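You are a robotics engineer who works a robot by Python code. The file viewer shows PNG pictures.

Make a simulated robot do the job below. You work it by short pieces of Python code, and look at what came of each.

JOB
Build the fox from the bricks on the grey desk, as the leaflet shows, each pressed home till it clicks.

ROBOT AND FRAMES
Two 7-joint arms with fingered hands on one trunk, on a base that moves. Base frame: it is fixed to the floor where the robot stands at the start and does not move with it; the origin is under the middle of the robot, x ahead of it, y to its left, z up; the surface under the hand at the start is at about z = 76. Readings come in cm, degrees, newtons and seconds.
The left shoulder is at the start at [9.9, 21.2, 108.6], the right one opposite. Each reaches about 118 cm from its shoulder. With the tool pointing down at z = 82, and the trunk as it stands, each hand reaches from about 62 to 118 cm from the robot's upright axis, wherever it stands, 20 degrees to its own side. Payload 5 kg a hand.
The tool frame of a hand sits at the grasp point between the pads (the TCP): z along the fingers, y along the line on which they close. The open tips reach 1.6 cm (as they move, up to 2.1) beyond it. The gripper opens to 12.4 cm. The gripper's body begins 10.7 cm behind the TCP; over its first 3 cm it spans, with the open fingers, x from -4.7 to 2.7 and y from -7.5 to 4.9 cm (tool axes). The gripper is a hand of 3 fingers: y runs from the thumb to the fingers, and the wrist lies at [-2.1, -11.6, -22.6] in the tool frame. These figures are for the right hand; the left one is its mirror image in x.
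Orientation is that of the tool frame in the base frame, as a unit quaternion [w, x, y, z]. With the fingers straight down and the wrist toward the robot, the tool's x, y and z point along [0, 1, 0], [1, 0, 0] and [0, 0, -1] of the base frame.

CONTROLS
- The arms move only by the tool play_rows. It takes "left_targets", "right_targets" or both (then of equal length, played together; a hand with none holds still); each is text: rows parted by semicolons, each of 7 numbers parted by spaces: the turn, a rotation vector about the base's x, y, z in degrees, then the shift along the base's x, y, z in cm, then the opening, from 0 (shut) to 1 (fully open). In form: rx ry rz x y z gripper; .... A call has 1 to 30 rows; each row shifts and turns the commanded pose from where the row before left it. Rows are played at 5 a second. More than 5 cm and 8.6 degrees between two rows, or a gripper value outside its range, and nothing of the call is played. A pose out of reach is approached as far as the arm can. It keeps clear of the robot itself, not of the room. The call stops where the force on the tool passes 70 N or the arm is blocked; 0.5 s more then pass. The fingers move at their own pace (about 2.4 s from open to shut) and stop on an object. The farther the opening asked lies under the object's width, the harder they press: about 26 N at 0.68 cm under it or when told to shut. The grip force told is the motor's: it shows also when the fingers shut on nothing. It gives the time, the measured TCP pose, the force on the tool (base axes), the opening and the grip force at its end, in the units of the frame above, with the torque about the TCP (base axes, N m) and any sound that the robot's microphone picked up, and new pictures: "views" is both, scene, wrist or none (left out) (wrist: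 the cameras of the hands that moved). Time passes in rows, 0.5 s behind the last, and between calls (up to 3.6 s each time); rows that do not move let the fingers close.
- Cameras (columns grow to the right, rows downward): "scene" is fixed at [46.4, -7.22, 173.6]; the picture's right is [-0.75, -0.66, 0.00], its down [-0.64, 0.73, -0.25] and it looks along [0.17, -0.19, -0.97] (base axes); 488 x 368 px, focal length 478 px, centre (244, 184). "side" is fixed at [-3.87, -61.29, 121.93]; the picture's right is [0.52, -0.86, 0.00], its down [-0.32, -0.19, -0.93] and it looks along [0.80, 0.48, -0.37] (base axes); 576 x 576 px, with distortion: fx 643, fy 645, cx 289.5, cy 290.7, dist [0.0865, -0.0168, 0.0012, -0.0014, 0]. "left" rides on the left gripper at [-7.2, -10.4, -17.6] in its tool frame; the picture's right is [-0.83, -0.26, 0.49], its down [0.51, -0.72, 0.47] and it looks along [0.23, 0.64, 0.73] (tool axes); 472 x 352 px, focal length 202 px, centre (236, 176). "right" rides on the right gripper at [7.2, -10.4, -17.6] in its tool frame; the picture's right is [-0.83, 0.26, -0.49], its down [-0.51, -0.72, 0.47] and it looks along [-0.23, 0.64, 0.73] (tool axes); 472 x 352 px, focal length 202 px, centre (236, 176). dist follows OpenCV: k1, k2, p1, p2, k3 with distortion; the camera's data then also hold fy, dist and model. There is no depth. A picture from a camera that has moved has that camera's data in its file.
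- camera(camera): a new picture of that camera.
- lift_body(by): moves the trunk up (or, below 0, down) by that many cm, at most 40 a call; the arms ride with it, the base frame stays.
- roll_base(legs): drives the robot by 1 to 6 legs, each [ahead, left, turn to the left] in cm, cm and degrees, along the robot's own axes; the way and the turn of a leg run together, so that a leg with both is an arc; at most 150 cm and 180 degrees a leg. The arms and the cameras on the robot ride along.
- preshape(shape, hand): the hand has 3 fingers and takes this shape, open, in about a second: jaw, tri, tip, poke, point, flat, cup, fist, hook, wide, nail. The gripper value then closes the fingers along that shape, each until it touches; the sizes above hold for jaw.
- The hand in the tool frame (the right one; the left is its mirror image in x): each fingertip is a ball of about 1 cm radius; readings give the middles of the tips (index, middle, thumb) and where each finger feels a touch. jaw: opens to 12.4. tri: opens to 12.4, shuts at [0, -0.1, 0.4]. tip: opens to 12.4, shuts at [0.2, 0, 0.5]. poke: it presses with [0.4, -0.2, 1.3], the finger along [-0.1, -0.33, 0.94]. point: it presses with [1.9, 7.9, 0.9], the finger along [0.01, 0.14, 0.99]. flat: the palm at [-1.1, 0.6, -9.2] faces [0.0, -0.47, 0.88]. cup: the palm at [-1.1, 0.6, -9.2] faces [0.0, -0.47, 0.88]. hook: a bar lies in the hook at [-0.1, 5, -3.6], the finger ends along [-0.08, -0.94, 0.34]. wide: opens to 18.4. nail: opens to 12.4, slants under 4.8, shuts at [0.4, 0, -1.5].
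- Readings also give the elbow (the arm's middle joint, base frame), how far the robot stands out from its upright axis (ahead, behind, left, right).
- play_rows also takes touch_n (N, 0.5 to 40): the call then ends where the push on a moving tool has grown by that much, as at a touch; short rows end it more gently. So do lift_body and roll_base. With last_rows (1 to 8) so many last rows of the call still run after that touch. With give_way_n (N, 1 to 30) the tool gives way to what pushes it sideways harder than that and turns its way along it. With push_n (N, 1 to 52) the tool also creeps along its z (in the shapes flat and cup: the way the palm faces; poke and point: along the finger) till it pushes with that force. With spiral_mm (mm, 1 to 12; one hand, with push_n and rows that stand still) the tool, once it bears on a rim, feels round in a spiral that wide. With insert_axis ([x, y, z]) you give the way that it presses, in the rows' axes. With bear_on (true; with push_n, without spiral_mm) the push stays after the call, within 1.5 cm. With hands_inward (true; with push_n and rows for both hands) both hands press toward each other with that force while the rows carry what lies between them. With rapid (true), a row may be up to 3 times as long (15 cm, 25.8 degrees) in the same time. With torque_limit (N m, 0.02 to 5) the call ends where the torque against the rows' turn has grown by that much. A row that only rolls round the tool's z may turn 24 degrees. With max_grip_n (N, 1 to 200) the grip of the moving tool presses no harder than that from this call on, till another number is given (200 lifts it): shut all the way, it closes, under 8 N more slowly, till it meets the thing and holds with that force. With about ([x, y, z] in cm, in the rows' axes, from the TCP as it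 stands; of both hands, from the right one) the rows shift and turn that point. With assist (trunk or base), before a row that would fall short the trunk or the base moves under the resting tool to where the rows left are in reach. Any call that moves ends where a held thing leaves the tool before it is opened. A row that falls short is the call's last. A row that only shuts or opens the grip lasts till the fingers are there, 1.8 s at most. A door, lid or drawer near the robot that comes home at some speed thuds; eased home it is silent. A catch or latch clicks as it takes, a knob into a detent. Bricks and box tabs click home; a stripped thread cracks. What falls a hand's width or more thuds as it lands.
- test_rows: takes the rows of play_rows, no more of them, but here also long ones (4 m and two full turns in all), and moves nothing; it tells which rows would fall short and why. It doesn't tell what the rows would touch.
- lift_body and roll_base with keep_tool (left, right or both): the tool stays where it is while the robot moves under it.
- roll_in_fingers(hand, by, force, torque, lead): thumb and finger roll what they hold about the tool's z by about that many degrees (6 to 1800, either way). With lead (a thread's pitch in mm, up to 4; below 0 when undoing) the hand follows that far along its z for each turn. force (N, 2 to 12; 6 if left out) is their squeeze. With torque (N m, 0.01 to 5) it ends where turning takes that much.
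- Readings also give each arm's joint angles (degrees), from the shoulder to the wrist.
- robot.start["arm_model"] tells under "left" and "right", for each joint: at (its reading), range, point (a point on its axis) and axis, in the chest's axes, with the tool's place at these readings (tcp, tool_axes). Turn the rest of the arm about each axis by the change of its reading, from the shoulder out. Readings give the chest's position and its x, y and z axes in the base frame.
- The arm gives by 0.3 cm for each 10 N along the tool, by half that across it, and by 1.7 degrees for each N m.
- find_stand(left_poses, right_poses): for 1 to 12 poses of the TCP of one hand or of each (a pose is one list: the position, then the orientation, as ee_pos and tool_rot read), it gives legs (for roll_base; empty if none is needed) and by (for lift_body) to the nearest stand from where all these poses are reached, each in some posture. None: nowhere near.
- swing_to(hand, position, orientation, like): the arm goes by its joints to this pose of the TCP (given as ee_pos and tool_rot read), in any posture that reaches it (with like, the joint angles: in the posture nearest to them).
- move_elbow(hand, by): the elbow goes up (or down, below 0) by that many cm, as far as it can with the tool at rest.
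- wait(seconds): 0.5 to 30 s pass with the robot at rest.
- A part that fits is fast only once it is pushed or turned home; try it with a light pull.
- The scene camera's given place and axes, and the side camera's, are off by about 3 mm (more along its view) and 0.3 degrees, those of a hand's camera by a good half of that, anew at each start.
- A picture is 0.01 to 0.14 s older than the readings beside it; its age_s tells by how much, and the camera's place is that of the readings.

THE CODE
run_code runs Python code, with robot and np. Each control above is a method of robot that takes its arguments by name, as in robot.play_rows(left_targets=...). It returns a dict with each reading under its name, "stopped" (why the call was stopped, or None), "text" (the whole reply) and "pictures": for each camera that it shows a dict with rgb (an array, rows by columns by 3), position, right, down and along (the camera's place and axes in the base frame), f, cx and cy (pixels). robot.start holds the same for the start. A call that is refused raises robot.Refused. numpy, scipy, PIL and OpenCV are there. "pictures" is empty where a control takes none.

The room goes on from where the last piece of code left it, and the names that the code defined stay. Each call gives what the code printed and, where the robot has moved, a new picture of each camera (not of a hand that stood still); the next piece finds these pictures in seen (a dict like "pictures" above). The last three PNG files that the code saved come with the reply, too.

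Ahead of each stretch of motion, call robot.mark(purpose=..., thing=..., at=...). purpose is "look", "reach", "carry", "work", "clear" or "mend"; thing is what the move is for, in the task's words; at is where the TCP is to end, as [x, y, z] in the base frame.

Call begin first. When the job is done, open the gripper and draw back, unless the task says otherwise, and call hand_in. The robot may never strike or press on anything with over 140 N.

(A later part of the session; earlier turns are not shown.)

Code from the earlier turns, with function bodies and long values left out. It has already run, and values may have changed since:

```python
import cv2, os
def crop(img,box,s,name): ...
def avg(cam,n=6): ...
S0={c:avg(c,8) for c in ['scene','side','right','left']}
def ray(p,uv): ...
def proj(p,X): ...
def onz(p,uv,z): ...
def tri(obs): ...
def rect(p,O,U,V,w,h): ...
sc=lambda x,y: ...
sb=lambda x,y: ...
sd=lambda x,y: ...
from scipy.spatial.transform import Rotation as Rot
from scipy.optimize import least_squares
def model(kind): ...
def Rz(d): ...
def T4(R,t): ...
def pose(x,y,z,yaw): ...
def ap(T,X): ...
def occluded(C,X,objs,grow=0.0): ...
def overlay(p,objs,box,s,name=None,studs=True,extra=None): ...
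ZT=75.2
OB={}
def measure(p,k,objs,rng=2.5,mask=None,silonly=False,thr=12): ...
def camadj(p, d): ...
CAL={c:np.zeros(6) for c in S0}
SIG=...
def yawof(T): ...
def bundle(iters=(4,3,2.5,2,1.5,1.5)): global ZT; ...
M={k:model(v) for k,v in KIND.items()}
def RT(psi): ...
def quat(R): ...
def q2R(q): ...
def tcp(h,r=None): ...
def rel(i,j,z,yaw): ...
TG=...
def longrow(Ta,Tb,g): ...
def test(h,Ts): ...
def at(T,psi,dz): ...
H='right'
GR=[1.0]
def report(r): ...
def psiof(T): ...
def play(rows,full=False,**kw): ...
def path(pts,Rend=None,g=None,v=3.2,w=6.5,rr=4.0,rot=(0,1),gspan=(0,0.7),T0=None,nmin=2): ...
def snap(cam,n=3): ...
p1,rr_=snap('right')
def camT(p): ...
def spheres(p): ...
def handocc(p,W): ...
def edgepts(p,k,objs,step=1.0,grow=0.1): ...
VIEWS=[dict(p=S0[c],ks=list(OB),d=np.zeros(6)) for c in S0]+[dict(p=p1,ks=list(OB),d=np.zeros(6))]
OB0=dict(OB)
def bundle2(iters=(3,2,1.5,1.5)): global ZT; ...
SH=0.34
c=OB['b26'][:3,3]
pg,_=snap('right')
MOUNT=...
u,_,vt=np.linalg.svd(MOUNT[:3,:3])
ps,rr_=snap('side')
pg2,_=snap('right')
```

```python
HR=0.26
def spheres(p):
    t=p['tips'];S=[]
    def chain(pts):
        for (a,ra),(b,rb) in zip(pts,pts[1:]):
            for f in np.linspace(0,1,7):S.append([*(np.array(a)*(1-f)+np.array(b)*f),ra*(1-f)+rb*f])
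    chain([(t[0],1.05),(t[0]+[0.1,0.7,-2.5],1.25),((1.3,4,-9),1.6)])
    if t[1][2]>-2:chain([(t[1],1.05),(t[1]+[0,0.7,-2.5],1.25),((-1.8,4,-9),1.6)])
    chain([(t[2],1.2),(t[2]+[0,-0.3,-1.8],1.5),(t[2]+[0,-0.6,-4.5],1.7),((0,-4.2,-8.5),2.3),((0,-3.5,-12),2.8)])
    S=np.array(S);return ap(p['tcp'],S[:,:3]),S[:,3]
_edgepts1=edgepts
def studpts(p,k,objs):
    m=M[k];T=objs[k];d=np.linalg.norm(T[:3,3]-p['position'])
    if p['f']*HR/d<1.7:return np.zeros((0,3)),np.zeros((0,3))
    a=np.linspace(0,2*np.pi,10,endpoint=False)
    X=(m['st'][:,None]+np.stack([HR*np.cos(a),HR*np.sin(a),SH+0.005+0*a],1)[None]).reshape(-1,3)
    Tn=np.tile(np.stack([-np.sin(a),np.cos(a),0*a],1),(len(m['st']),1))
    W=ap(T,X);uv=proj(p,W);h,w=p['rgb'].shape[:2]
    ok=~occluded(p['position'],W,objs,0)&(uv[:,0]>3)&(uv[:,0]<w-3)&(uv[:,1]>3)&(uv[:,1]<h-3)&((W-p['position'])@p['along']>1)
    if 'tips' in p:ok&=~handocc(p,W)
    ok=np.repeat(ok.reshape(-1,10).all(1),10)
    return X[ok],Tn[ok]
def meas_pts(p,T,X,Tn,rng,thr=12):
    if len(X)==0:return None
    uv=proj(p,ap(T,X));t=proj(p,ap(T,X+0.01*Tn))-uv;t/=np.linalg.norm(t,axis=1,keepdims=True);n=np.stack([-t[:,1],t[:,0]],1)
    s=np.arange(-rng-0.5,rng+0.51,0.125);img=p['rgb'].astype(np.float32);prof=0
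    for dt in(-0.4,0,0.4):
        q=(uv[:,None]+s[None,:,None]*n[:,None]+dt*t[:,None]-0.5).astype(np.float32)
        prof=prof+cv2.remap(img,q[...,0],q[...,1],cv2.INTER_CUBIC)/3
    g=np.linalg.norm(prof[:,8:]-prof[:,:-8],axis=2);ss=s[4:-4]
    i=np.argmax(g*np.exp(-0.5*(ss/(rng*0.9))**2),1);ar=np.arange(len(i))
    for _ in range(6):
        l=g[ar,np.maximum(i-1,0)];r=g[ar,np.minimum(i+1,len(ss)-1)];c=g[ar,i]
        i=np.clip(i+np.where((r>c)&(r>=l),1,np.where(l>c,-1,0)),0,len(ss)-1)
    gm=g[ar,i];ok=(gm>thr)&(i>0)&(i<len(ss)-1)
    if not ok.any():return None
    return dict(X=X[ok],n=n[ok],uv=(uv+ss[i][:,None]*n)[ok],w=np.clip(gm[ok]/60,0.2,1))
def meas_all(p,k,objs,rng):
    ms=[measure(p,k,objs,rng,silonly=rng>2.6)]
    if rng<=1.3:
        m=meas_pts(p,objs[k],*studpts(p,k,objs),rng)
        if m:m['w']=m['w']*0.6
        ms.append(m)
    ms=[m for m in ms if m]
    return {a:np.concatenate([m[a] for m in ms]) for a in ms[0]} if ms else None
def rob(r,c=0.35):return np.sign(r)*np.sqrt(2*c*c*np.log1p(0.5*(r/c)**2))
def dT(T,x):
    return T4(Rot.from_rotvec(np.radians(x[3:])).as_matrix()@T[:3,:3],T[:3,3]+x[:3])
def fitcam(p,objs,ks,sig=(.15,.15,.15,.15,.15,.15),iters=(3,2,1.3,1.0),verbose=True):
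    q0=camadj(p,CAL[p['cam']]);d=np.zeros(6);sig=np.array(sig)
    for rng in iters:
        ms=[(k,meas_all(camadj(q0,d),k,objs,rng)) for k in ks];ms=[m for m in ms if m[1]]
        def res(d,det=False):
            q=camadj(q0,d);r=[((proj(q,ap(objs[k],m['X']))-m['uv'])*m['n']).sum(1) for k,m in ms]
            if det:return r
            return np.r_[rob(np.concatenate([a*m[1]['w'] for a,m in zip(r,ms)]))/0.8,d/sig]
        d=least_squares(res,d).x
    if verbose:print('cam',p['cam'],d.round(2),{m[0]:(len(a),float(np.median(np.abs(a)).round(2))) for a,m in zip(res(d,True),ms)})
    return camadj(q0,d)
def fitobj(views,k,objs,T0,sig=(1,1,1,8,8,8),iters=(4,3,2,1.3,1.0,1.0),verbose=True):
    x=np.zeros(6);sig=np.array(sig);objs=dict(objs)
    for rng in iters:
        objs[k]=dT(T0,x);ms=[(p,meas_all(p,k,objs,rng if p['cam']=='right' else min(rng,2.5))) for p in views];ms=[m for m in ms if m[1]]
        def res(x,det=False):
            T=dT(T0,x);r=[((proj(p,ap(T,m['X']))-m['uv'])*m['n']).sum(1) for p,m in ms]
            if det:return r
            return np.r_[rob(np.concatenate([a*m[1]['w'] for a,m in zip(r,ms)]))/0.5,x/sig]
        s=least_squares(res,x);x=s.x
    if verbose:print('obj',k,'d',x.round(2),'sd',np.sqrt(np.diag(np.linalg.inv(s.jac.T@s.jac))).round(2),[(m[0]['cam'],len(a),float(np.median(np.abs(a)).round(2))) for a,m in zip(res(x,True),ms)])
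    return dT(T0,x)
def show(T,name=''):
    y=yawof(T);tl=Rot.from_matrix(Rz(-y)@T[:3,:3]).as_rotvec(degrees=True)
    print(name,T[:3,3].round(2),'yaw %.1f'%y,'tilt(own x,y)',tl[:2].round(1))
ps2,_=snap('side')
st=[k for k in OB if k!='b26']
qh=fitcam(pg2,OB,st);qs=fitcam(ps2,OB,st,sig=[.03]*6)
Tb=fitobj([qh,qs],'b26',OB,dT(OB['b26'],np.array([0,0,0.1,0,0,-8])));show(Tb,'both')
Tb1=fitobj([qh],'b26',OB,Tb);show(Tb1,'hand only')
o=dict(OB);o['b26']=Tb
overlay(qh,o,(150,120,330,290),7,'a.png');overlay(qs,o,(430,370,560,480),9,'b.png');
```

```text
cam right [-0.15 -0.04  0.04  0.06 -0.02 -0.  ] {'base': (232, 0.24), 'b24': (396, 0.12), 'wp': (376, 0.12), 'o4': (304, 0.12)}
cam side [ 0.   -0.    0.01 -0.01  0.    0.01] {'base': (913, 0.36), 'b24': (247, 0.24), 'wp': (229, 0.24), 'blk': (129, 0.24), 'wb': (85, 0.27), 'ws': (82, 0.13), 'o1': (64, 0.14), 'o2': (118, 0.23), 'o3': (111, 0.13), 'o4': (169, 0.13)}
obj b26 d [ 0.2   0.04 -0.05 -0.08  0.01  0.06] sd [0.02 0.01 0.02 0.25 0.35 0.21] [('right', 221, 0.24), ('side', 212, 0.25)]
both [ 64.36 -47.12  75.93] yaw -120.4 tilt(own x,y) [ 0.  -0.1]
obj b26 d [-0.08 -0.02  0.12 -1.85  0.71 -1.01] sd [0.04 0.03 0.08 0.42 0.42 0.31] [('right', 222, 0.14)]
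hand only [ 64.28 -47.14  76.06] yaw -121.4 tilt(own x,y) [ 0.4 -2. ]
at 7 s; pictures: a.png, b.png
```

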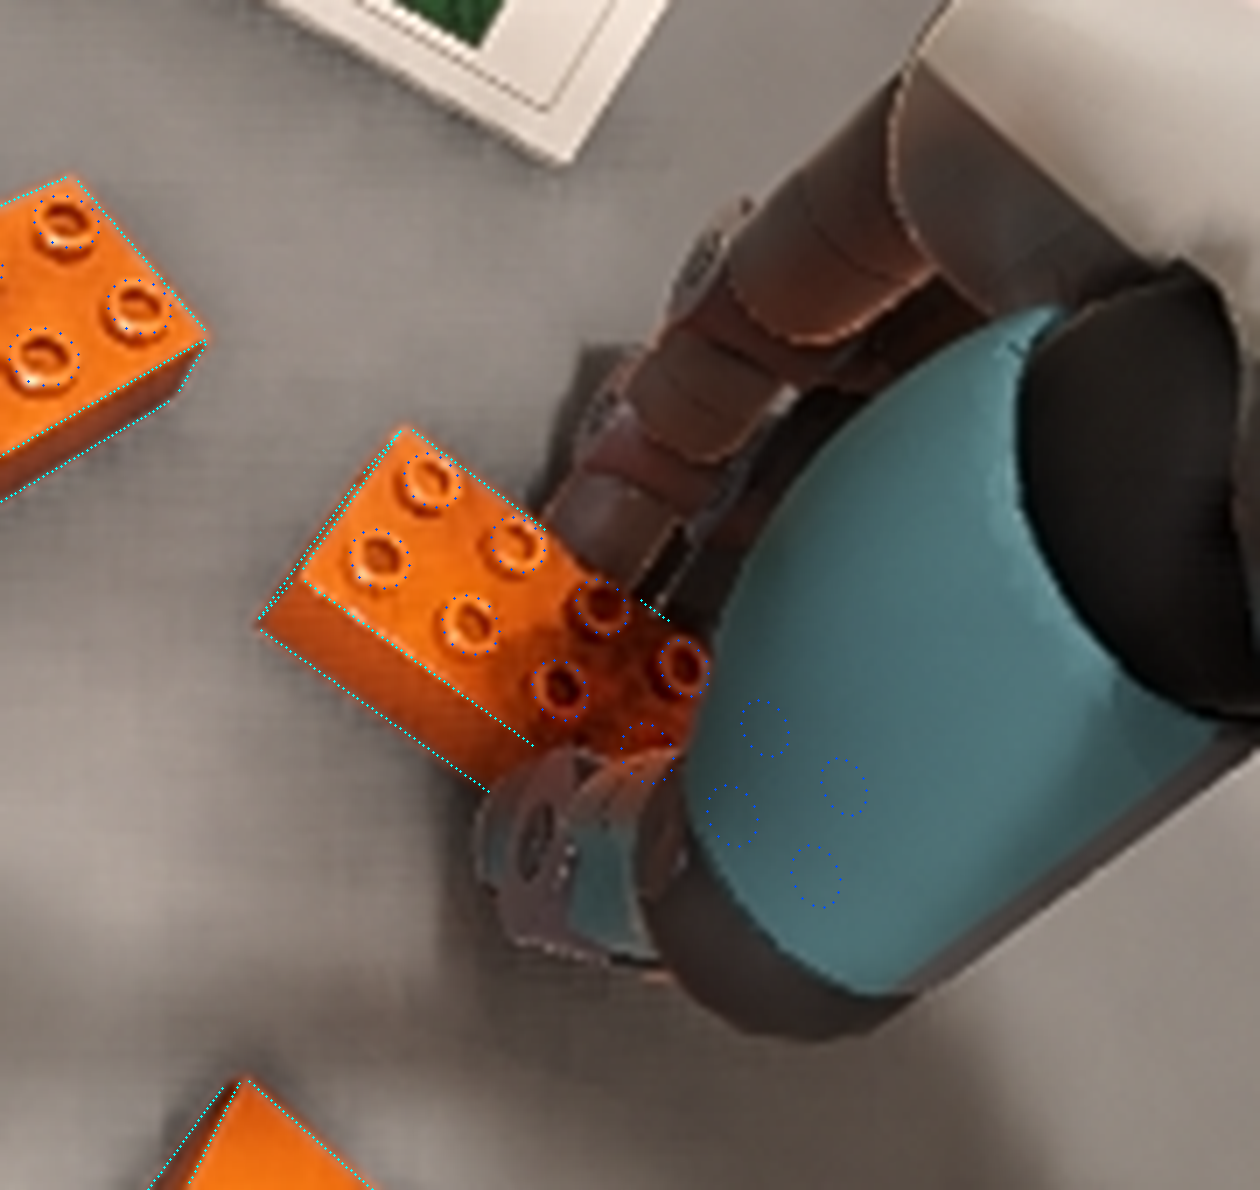

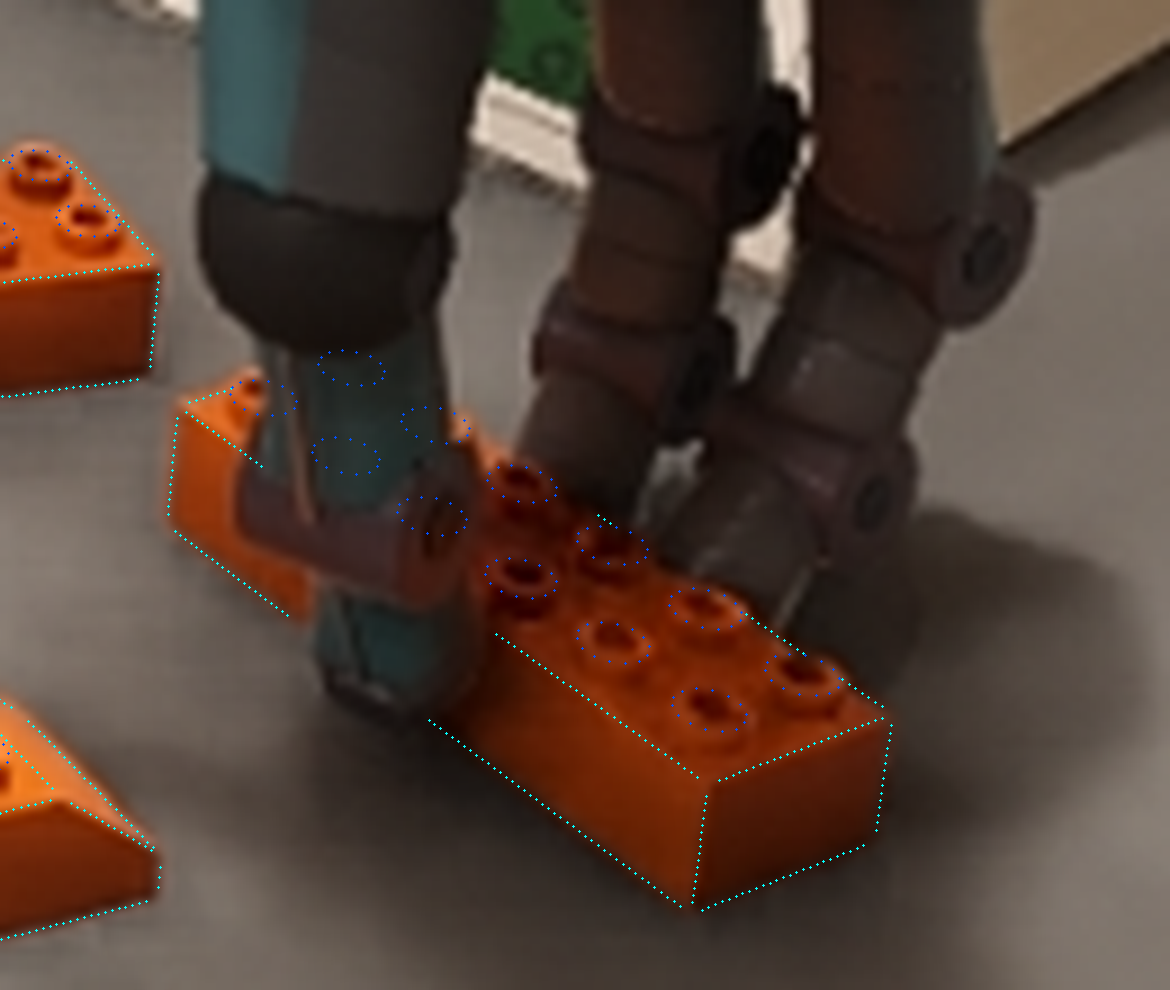

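```python
Tb=T4(Rz(-120.8),[64.32,-47.13,75.97])
def carry(Tobj,Tgoal,lift,Tt=None,**kw):
    Tt=tcp(H) if Tt is None else Tt
    G=Tgoal@np.linalg.inv(Tobj)@Tt;a=Tt[:3,3];b=G[:3,3];z=max(a[2],b[2]-0.5)+lift
    return path([[a[0],a[1],z],[b[0],b[1],z],b],G[:3,:3],T0=Tt,rot=(0.15,0.85),**kw),G
def goal(k,dz=0):
    T=OB['base']@TG[k];T[2,3]+=dz;return T
INH=np.linalg.inv(tcp(H))@Tb
rows,G=carry(Tb,goal('b26',1.0),4.5,v=2.8)
robot.mark(purpose='carry',thing='orange 2x6 brick',at=list(G[:3,3]-[0,0,1.0]))
print(len(rows),G[:3,3])
r=play(rows+[[0,0,0,0,0,0,0]])
ph,_=snap('right');ps,_=snap('side');ps['tcp']=ph['tcp']
st=[k for k in OB if k!='b26']
o=dict(OB);o['b26']=tcp(H)@INH;show(o['b26'],'pred')
qh=fitcam(ph,o,st)
Tb1=fitobj([qh],'b26',o,o['b26']);show(Tb1,'hand only');show(goal('b26'),'goal')
o['b26']=Tb1
overlay(qh,o,(100,110,330,300),6,'a.png');overlay(camadj(ps,CAL['side']),o,(240,290,390,410),9,'b.png');
```

```text
20 [ 72.11525819 -17.13030397  79.62433631]
t 11.7 stop None pos [ 72.33 -17.3   79.62] psi -14.1 tilt [ 0.32 -0.04] F [-0.4, 0.2, 0.4] Tq [-0.01, -0.01, 0.02] w 2.57 gf 25.6 tips [[0.88, 2.3, 0.31], [-1.58, 1.86, 0.55], [0.09, -2.52, 0.35]]
   right joints allow a turn about the tool's z of: [80.0, -50.0]
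pred [ 72.36 -17.25  77.52] yaw -112.5 tilt(own x,y) [-0.2  0.3]
cam right [ 0.05 -0.1  -0.12  0.18 -0.36 -0.01] {'base': (451, 0.48), 'b24': (155, 0.37), 'wp': (19, 0.37), 'wb': (137, 0.56), 'ws': (153, 0.27), 'o1': (122, 0.32), 'o2': (239, 0.14), 'o3': (85, 0.35)}
obj b26 d [-0.28  0.3   0.35 -1.01  0.88 -0.57] sd [0.05 0.02 0.08 0.44 0.46 0.33] [('right', 223, 0.24)]
hand only [ 72.08 -16.95  77.87] yaw -113.1 tilt(own x,y) [-0.7 -1. ]
goal [ 72.15 -17.09  76.52] yaw -112.6 tilt(own x,y) [0. 0.]
at 12 s; pictures: scene, right, side, a.png, b.png
```

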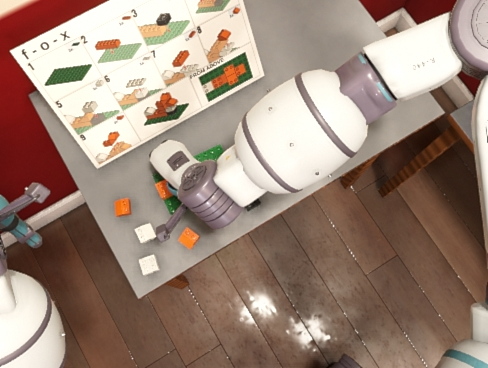

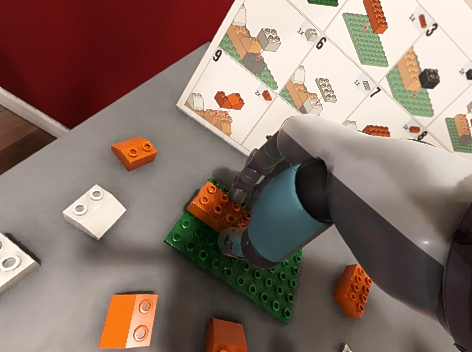

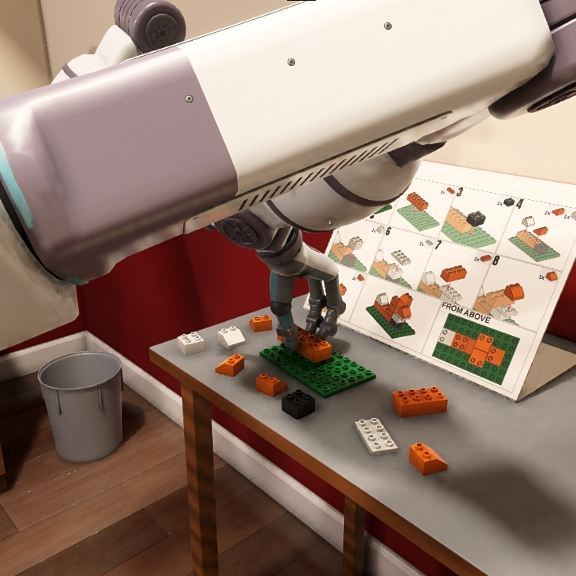

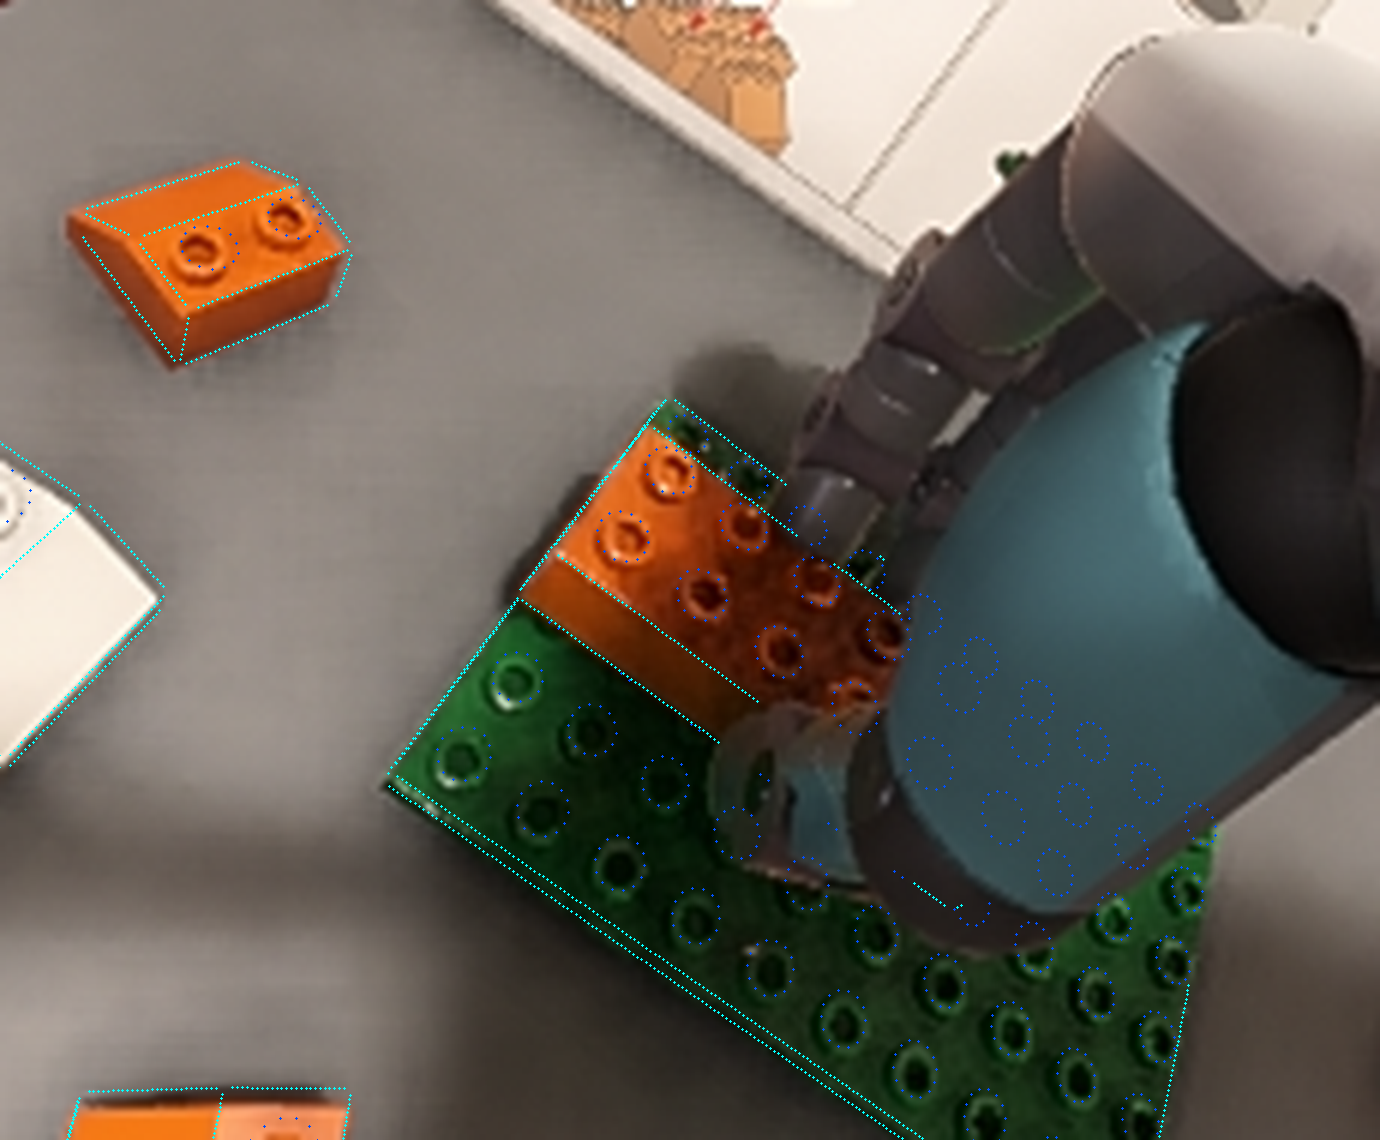

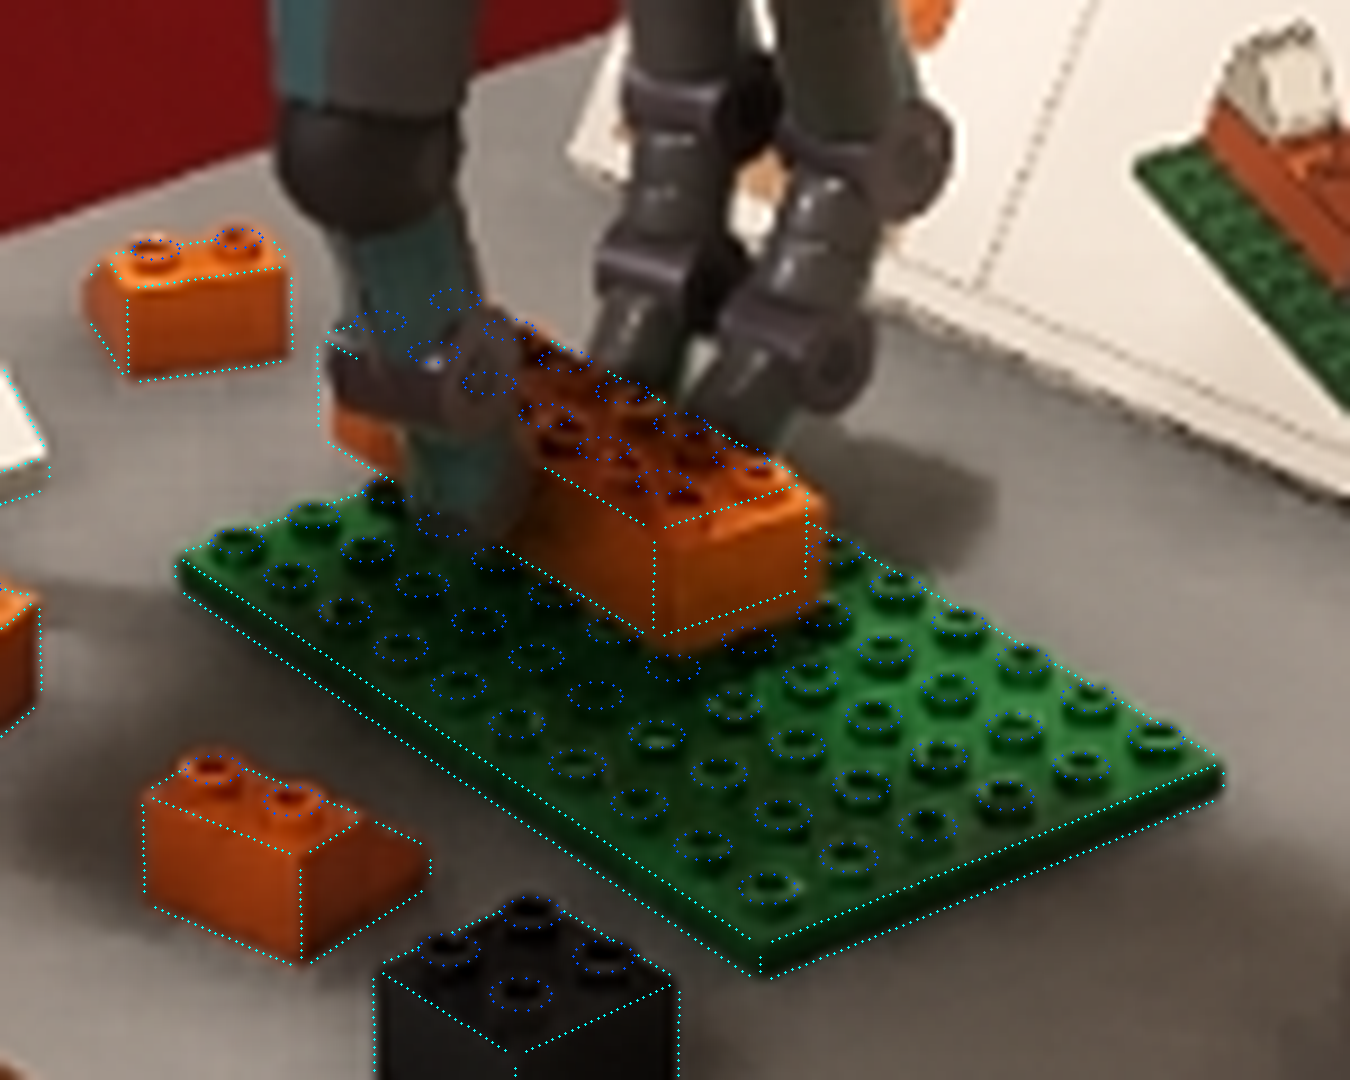

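```python
def meas2(p,k,objs,rng):
    T=objs[k];out=[]
    X,Tn,sil=edgepts(p,k,objs)
    groups=[(X[sil],Tn[sil],1)]
    if rng<=2.1:groups.append((X[~sil],Tn[~sil],0))
    if rng<=1.3:groups.append((*studpts(p,k,objs),2))
    for X,Tn,g in groups:
        m=meas_pts(p,T,X,Tn,rng)
        if not m:continue
        if g==1:C=np.tile(M[k]['V'].mean(0),(len(m['X']),1))
        elif g==2:
            st=M[k]['st'];C=st[np.linalg.norm(m['X'][:,None,:2]-st[None,:,:2],axis=2).argmin(1)]+[0,0,SH];m['w']=m['w']*0.7
        if g:
            s=np.sign(((proj(p,ap(T,m['X']))-proj(p,ap(T,C)))*m['n']).sum(1));m['n']=m['n']*s[:,None]
        m['g']=g;out.append(m)
    return out
def resid(p,T,m,c=0.3):
    r=((proj(p,ap(T,m['X']))-m['uv'])*m['n']).sum(1);w=m['w']
    ex=[]
    if m['g']:
        ww=w*w*m.get('rw',1.0);lam=(0.6/0.25)**2
        b=(ww*r).sum()/(ww.sum()+lam);r=r-b;ex=[b/0.25]
    m['r']=r
    return np.r_[rob(r*w,c)/0.6,ex]
def reweight(ms):
    for m in ms:m['rw']=1/(1+0.5*(m['r']*m['w']/0.3)**2)
def solve(x0,build,prior,iters):
    """build(x)-> list of (picture, objs, keys to measure)"""
    x=np.array(x0,float)
    for rng in iters:
        B=build(x);ms=[(i,k,m) for i,(p,o,ks) in enumerate(B) for k in ks for m in meas2(p,k,o,rng if p['cam']=='right' else min(rng,2.5))]
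        def res(x):
            B=build(x);return np.concatenate([resid(B[i][0],B[i][1][k],m) for i,k,m in ms]+[prior(x)])
        res(x);reweight([m for _,_,m in ms])
        s=least_squares(res,x,max_nfev=12);x=s.x
    res(x)
    stat={}
    for i,k,m in ms:stat.setdefault((i,k),[]).append(m['r'])
    stat={a:(len(np.concatenate(b)),float(np.median(np.abs(np.concatenate(b))).round(2))) for a,b in stat.items()}
    return x,np.sqrt(np.diag(np.linalg.inv(s.jac.T@s.jac))),stat
allk=list(OB0)
VIEWS+=[dict(p=pg2,ks=['base','b24','wp','o4'],d=np.zeros(6),occ={}),dict(p=ph,ks=['base','b24','wb','ws','o1','o2','o3'],d=np.zeros(6),occ={'b26':o['b26']})]
VS=np.array([.1,.1,.1,.1,.1,.1])
def bundle3(iters=(3,2,1.3,1.0)):
    global ZT
    ks=list(OB0);cs=list(CAL);hv=[v for v in VIEWS if v['p']['cam'] in('right','left')]
    n0=1+3*len(ks);n1=n0+6*len(cs)
    x0=np.r_[ZT,np.concatenate([[OB0[k][0,3],OB0[k][1,3],yawof(OB0[k])] for k in ks]),np.concatenate([CAL[c] for c in cs]),np.concatenate([v['d'] for v in hv])]
    def un(x):
        for i,v in enumerate(hv):v['d']=x[n1+6*i:][:6].copy()
        return {k:pose(x[1+3*i],x[2+3*i],x[0],x[3+3*i]) for i,k in enumerate(ks)},{c:x[n0+6*i:][:6].copy() for i,c in enumerate(cs)}
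    def build(x):
        o,cal=un(x)
        return [(camadj(v['p'],cal[v['p']['cam']]+v['d']),{**{k:o[k] for k in v['ks']},**v.get('occ',{})},v['ks']) for v in VIEWS]
    def prior(x):
        return np.r_[(x[0]-75.97)/0.07,x[n0:n1]/np.concatenate([SIG[c] for c in cs]),x[n1:]/np.tile(VS,len(hv))]
    x,sd,stat=solve(x0,build,prior,iters);o,cal=un(x);OB0.update(o);CAL.update(cal);ZT=x[0]
    for c in cs:print(c,np.round(CAL[c],2))
    for i,v in enumerate(VIEWS):print(v['p']['cam'],v['d'].round(2),{k:s[1] for (j,k),s in stat.items() if j==i})
    print('ZT',ZT)
    for k in ks:print(k,np.round(OB0[k][:2,3],2),round(yawof(OB0[k]),1))
import time;t0=time.time()
bundle3();OB.update(OB0);print(time.time()-t0)
overlay(camadj(ph,CAL['right']+VIEWS[-1]['d']),{**OB,'b26':o['b26']},(0,110,390,352),4,'a.png');
```

```text
scene [ 0.02 -0.11 -0.52 -0.29  0.18  0.18]
side [-0.2  -0.24  0.13  0.07 -0.28  0.18]
right [-0.24 -0.02  0.28 -0.09 -0.08  0.01]
left [ 0.31  0.04 -0.32 -0.09  0.05 -0.17]
scene [0. 0. 0. 0. 0. 0.] {'base': 0.21, 'b26': 0.19, 'b24': 0.18, 'wp': 0.24, 'blk': 0.08, 'wb': 0.38, 'ws': 0.18, 'o1': 0.13, 'o2': 0.12, 'o3': 0.2, 'o4': 0.13}
side [0. 0. 0. 0. 0. 0.] {'base': 0.24, 'b26': 0.23, 'b24': 0.19, 'wp': 0.16, 'blk': 0.17, 'wb': 0.56, 'ws': 0.16, 'o1': 0.24, 'o2': 0.25, 'o3': 0.15, 'o4': 0.14}
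right [ 0.05  0.03  0.06 -0.02  0.    0.03] {'base': 0.16, 'b26': 0.22, 'b24': 0.15, 'wp': 0.25, 'blk': 0.12, 'wb': 0.37, 'ws': 0.17, 'o1': 0.16, 'o2': 0.19, 'o3': 0.1, 'o4': 0.13}
left [ 0.11  0.01 -0.05 -0.03  0.02 -0.06] {'base': 0.16, 'ws': 0.21, 'o1': 0.22}
right [-0.06  0.07  0.01 -0.06 -0.08 -0.03] {'base': 0.06, 'b26': 0.15, 'b24': 0.12, 'wp': 0.1, 'o4': 0.08}
right [-0.14  0.02 -0.03 -0.    0.02 -0.03] {'base': 0.08, 'b24': 0.1, 'wp': 0.08, 'o4': 0.08}
right [ 0.06 -0.12 -0.    0.05  0.03  0.04] {'base': 0.18, 'b24': 0.17, 'wb': 0.26, 'ws': 0.17, 'o1': 0.14, 'o2': 0.17, 'o3': 0.14}
ZT 75.99355708436791
base [ 70.78 -20.1 ] -112.7
b26 [ 63.98 -47.06] -112.5
b24 [ 67.74 -37.35] -45.8
wp [ 58.49 -35.24] -134.9
blk [ 59.01 -24.05] -108.1
wb [65.82 -0.76] -119.7
ws [70.58 -4.84] -111.4
o1 [77.96 -5.49] 49.7
o2 [63.34 -9.83] 94.5
o3 [ 61.84 -18.1 ] -7.1
o4 [ 57.   -42.41] -37.7
65.55836749076843
at 12 s; pictures: a.png
```

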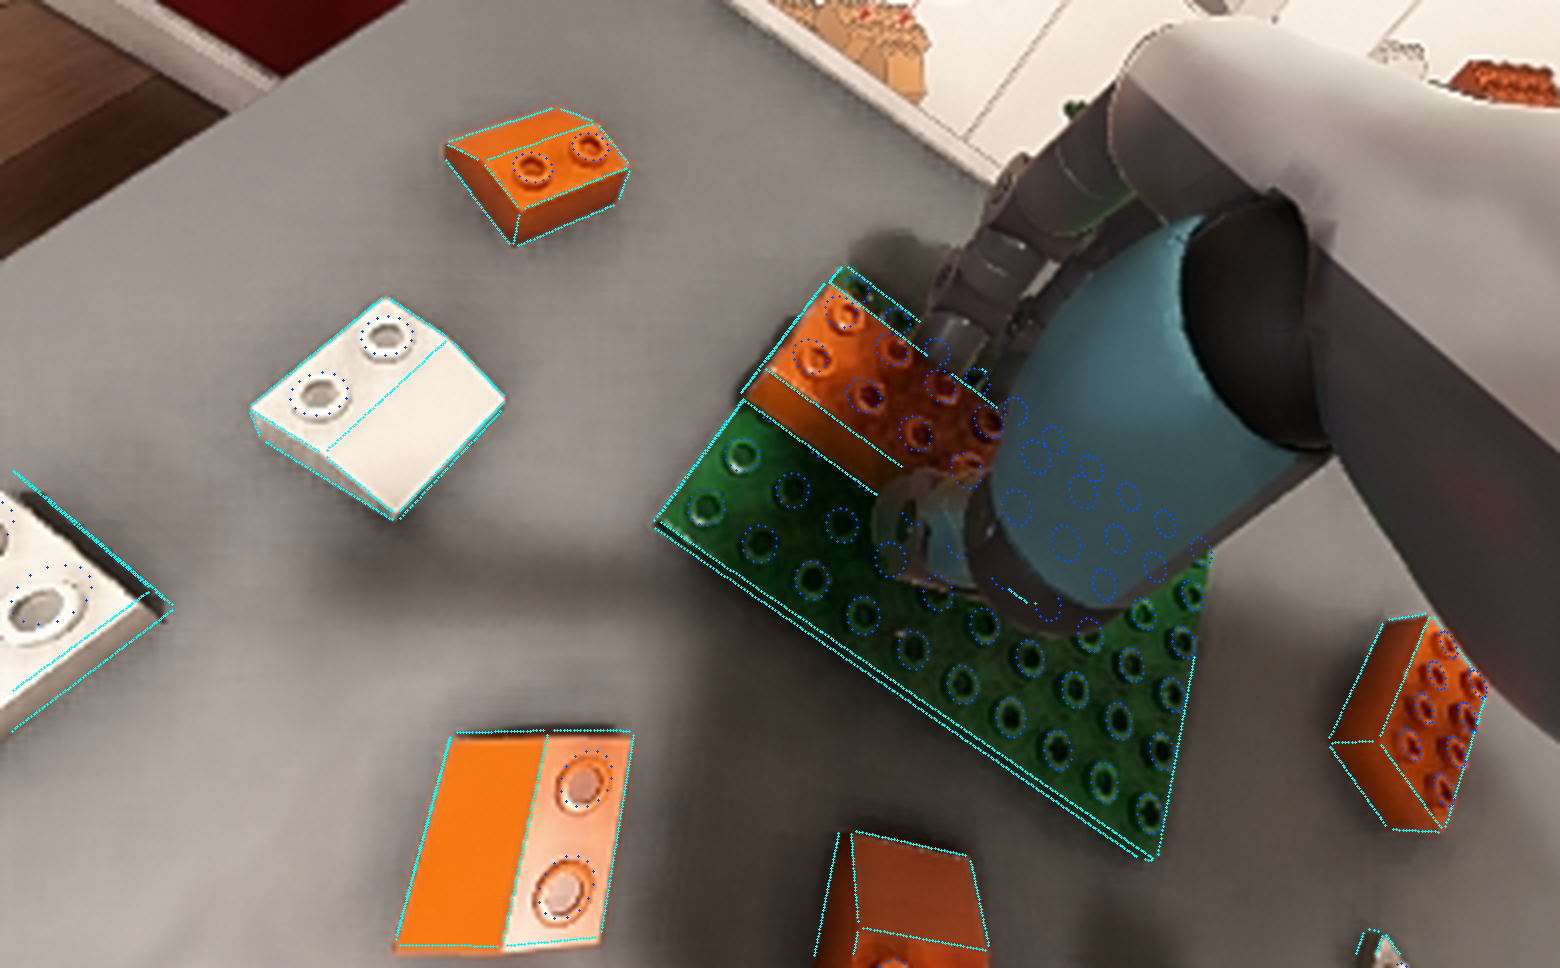

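```python
VIEWS[-1]['ks']=['base','b24','ws','o1','o3'];OB0['wb']=pose(65.55,-0.7,ZT,-119)
bundle3((2,1.3,1.0));OB.update(OB0)
PLACED=[]
def world():
    o=dict(OB)
    for k in PLACED:o[k]=OB['base']@TG[k]
    return o
def fit_held(k,Tpred,ph,ps,hk,sk,sig=(.3,.3,.3,3,3,3),iters=(3,2,1.3,1.0,1.0),basefree=0.05):
    """joint fit of the held brick, the plate (with what is on it) and the hand camera"""
    B0=OB['base'].copy();sig=np.array(sig)
    def build(x):
        o=dict(OB);o['base']=dT(B0,np.array([x[12],x[13],0,0,0,x[14]]))
        for a in PLACED:o[a]=o['base']@TG[a]
        if k:o[k]=dT(Tpred,x[:6])
        kk=[k] if k else []
        B=[(camadj(ph,CAL[ph['cam']]+x[6:12]),o,kk+hk)]
        if ps is not None:B.append((camadj(ps,CAL['side']),o,kk+sk))
        return B
    prior=lambda x:np.r_[x[:6]/sig,x[6:12]/0.12,x[12:14]/basefree,x[14]/(basefree*8)]
    x,sd,stat=solve(np.zeros(15),build,prior,iters)
    B=build(x);o=B[0][1]
    print('held d',x[:6].round(2),'sd',sd[:6].round(2),'cam',x[6:12].round(2),'base',x[12:].round(2));print(stat)
    if k:
        E=np.linalg.inv(o['base']@TG[k])@o[k];show(E,'held in its seat frame:');show(o[k],'world')
    return o,B
Tp=tcp(H)@INH
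o,B=fit_held('b26',Tp,ph,ps,['base','o1','ws','o3','b24'],['base'])
overlay(B[0][0],o,(140,150,330,330),7,'a.png');overlay(B[1][0],o,(240,290,390,410),9,'b.png');
```

```text
scene [ 0.17  0.02 -0.45 -0.22  0.09  0.01]
side [-0.12 -0.27  0.14  0.05 -0.34  0.1 ]
right [-0.27 -0.07  0.3  -0.09 -0.09 -0.1 ]
left [ 0.3   0.04 -0.33  0.01  0.17 -0.04]
scene [0. 0. 0. 0. 0. 0.] {'base': 0.16, 'b26': 0.19, 'b24': 0.18, 'wp': 0.25, 'blk': 0.1, 'wb': 0.3, 'ws': 0.21, 'o1': 0.13, 'o2': 0.15, 'o3': 0.19, 'o4': 0.14}
side [0. 0. 0. 0. 0. 0.] {'base': 0.24, 'b26': 0.23, 'b24': 0.18, 'wp': 0.17, 'blk': 0.15, 'wb': 0.25, 'ws': 0.15, 'o1': 0.24, 'o2': 0.18, 'o3': 0.13, 'o4': 0.12}
right [ 0.05  0.02  0.04  0.02  0.03 -0.  ] {'base': 0.15, 'b26': 0.22, 'b24': 0.17, 'wp': 0.24, 'blk': 0.11, 'wb': 0.06, 'ws': 0.12, 'o1': 0.16, 'o2': 0.16, 'o3': 0.12, 'o4': 0.14}
left [ 0.11  0.01 -0.05  0.01  0.06 -0.01] {'base': 0.19, 'ws': 0.18, 'o1': 0.13}
right [-0.06  0.05  0.01 -0.03 -0.09 -0.05] {'base': 0.06, 'b26': 0.15, 'b24': 0.12, 'wp': 0.03, 'o4': 0.06}
right [-0.13  0.01 -0.03  0.03 -0.   -0.04] {'base': 0.08, 'b24': 0.1, 'wp': 0.09, 'o4': 0.07}
right [ 0.04 -0.11  0.03 -0.05  0.03  0.06] {'base': 0.16, 'b24': 0.25, 'ws': 0.08, 'o1': 0.12, 'o3': 0.17}
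ZT 75.99291209314964
base [ 70.79 -20.08] -112.6
b26 [ 64.06 -47.05] -112.4
b24 [ 67.79 -37.33] -45.7
wp [ 58.54 -35.24] -134.8
blk [ 59.02 -24.05] -108.1
wb [65.54 -0.76] -119.0
ws [70.56 -4.85] -111.5
o1 [77.92 -5.49] 49.7
o2 [63.26 -9.84] 95.2
o3 [ 61.85 -18.09] -6.9
o4 [ 57.07 -42.41] -37.6
held d [-0.15  0.13  0.1   0.69  0.5   0.41] sd [0.02 0.02 0.03 0.35 0.49 0.3 ] cam [ 0.04 -0.12  0.03 -0.04  0.04  0.02] base [ 0.02 -0.01  0.03]
{(0, 'b26'): (202, 0.14), (0, 'base'): (503, 0.17), (0, 'o1'): (194, 0.12), (0, 'ws'): (232, 0.1), (0, 'o3'): (125, 0.13), (0, 'b24'): (148, 0.24), (1, 'b26'): (112, 0.13), (1, 'base'): (609, 0.2)}
held in its seat frame: [-0.08  0.16  0.99] yaw 0.4 tilt(own x,y) [-1.   0.7]
world [ 72.21 -17.12  77.62] yaw -112.1 tilt(own x,y) [-1.   0.7]
at 12 s; pictures: a.png, b.png
```

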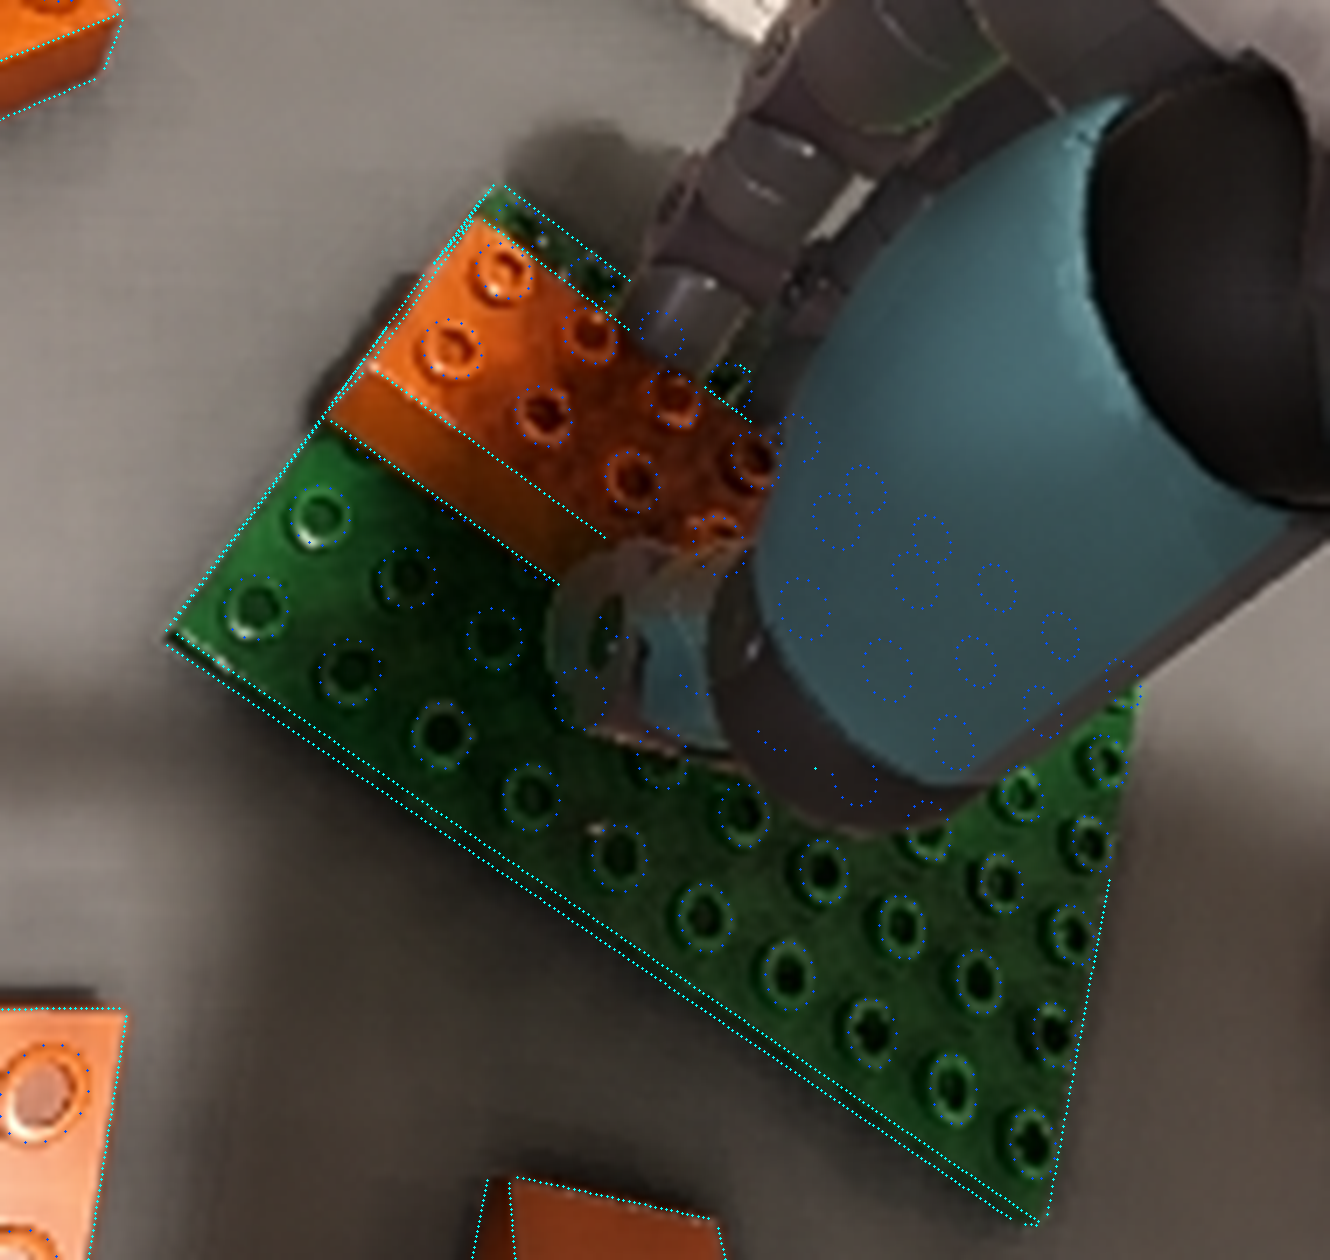

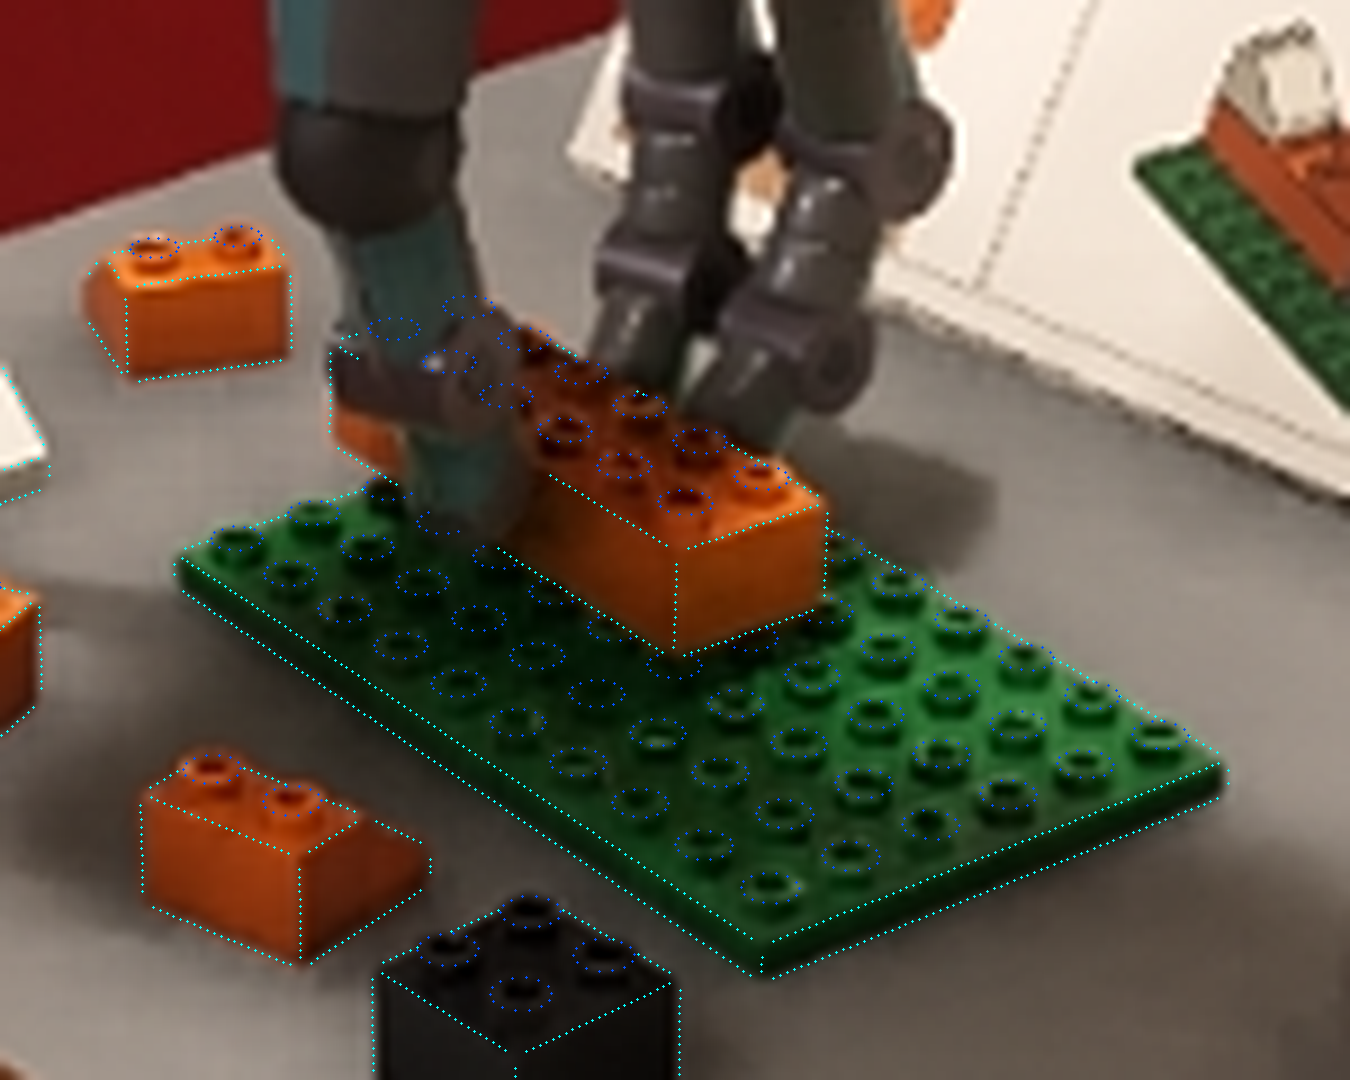

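```python
def correct(k,o,dz,tiltgain=0.6,n=3):
    """rows that bring the held brick to dz over its seat"""
    S=o['base']@TG[k];Tt=tcp(H);G=S.copy();G[2,3]+=dz
    rv=Rot.from_matrix(G[:3,:3]@o[k][:3,:3].T).as_rotvec(degrees=True);rv[:2]*=tiltgain
    Rr=Rot.from_rotvec(rv,degrees=True).as_matrix()
    d=G[:3,3]+Rr@(Tt[:3,3]-o[k][:3,3])-Tt[:3,3]
    print('correction',rv.round(2),d.round(2))
    fl=[0.6,0.4]+[0]*(n-2)
    return [[*(rv*fl[i]),d[0]*fl[i],d[1]*fl[i],d[2]/n,GR[0]] for i in range(n)]
OB['base']=o['base']
z_seat=tcp(H)[2,3]-0.99
rows=correct('b26',o,0.5)+[[0,0,0,0,0,-0.1,0]]*7
robot.mark(purpose='work',thing='orange 2x6 brick',at=[*tcp(H)[:2,3],z_seat])
r=play(rows,touch_n=5);print('above seat',tcp(H)[2,3]-z_seat)
ph,_=snap('right');ps,_=snap('side');ps['tcp']=ph['tcp']
Tp=goal('b26',max(tcp(H)[2,3]-z_seat,0))
o,B=fit_held('b26',Tp,ph,ps,['base','o1','ws','o3','b24'],['base'],iters=(2,1.3,1.0))
overlay(B[1][0],o,(240,290,390,410),9,'b.png');
```

```text
correction [-0.61 -0.37 -0.43] [-0.19  0.01 -0.48]
t 14.1 stop stopped in row 9 (right hand): the force on the tool changed by as much as was asked; the commanded pose now lies on the row's line, as far along as the tool got pos [ 72.06 -17.12  79.02] psi -14.5 tilt [-0.08 -0.64] F [1.0, 0.1, 1.4] Tq [-0.02, 0.0, 0.03] w 2.61 gf 25.6 tips [[0.84, 2.22, 0.41], [-1.58, 1.86, 0.55], [-0.05, -2.49, 0.33]]
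   right joints allow a turn about the tool's z of: [80.0, -50.0]
   stopped in row 9 (right hand): the force on the tool changed by as much as was asked; the commanded pose now lies on the row's line, as far along as the tool got
above seat 0.38999999999998636
held d [-0.2   0.05 -0.   -0.1  -0.27  1.53] sd [0.02 0.02 0.02 0.33 0.5  0.29] cam [ 0.09  0.15  0.02 -0.11  0.08 -0.01] base [-0.01  0.01 -0.01]
{(0, 'b26'): (211, 0.15), (0, 'base'): (515, 0.17), (0, 'o1'): (193, 0.14), (0, 'ws'): (229, 0.08), (0, 'o3'): (121, 0.18), (0, 'b24'): (120, 0.18), (1, 'b26'): (101, 0.13), (1, 'base'): (609, 0.24)}
held in its seat frame: [ 0.03 -0.19  0.39] yaw 1.5 tilt(own x,y) [0.3 0. ]
world [ 71.84 -17.09  77.02] yaw -111.0 tilt(own x,y) [0.3 0. ]
at 14 s; pictures: scene, right, side, b.png
```

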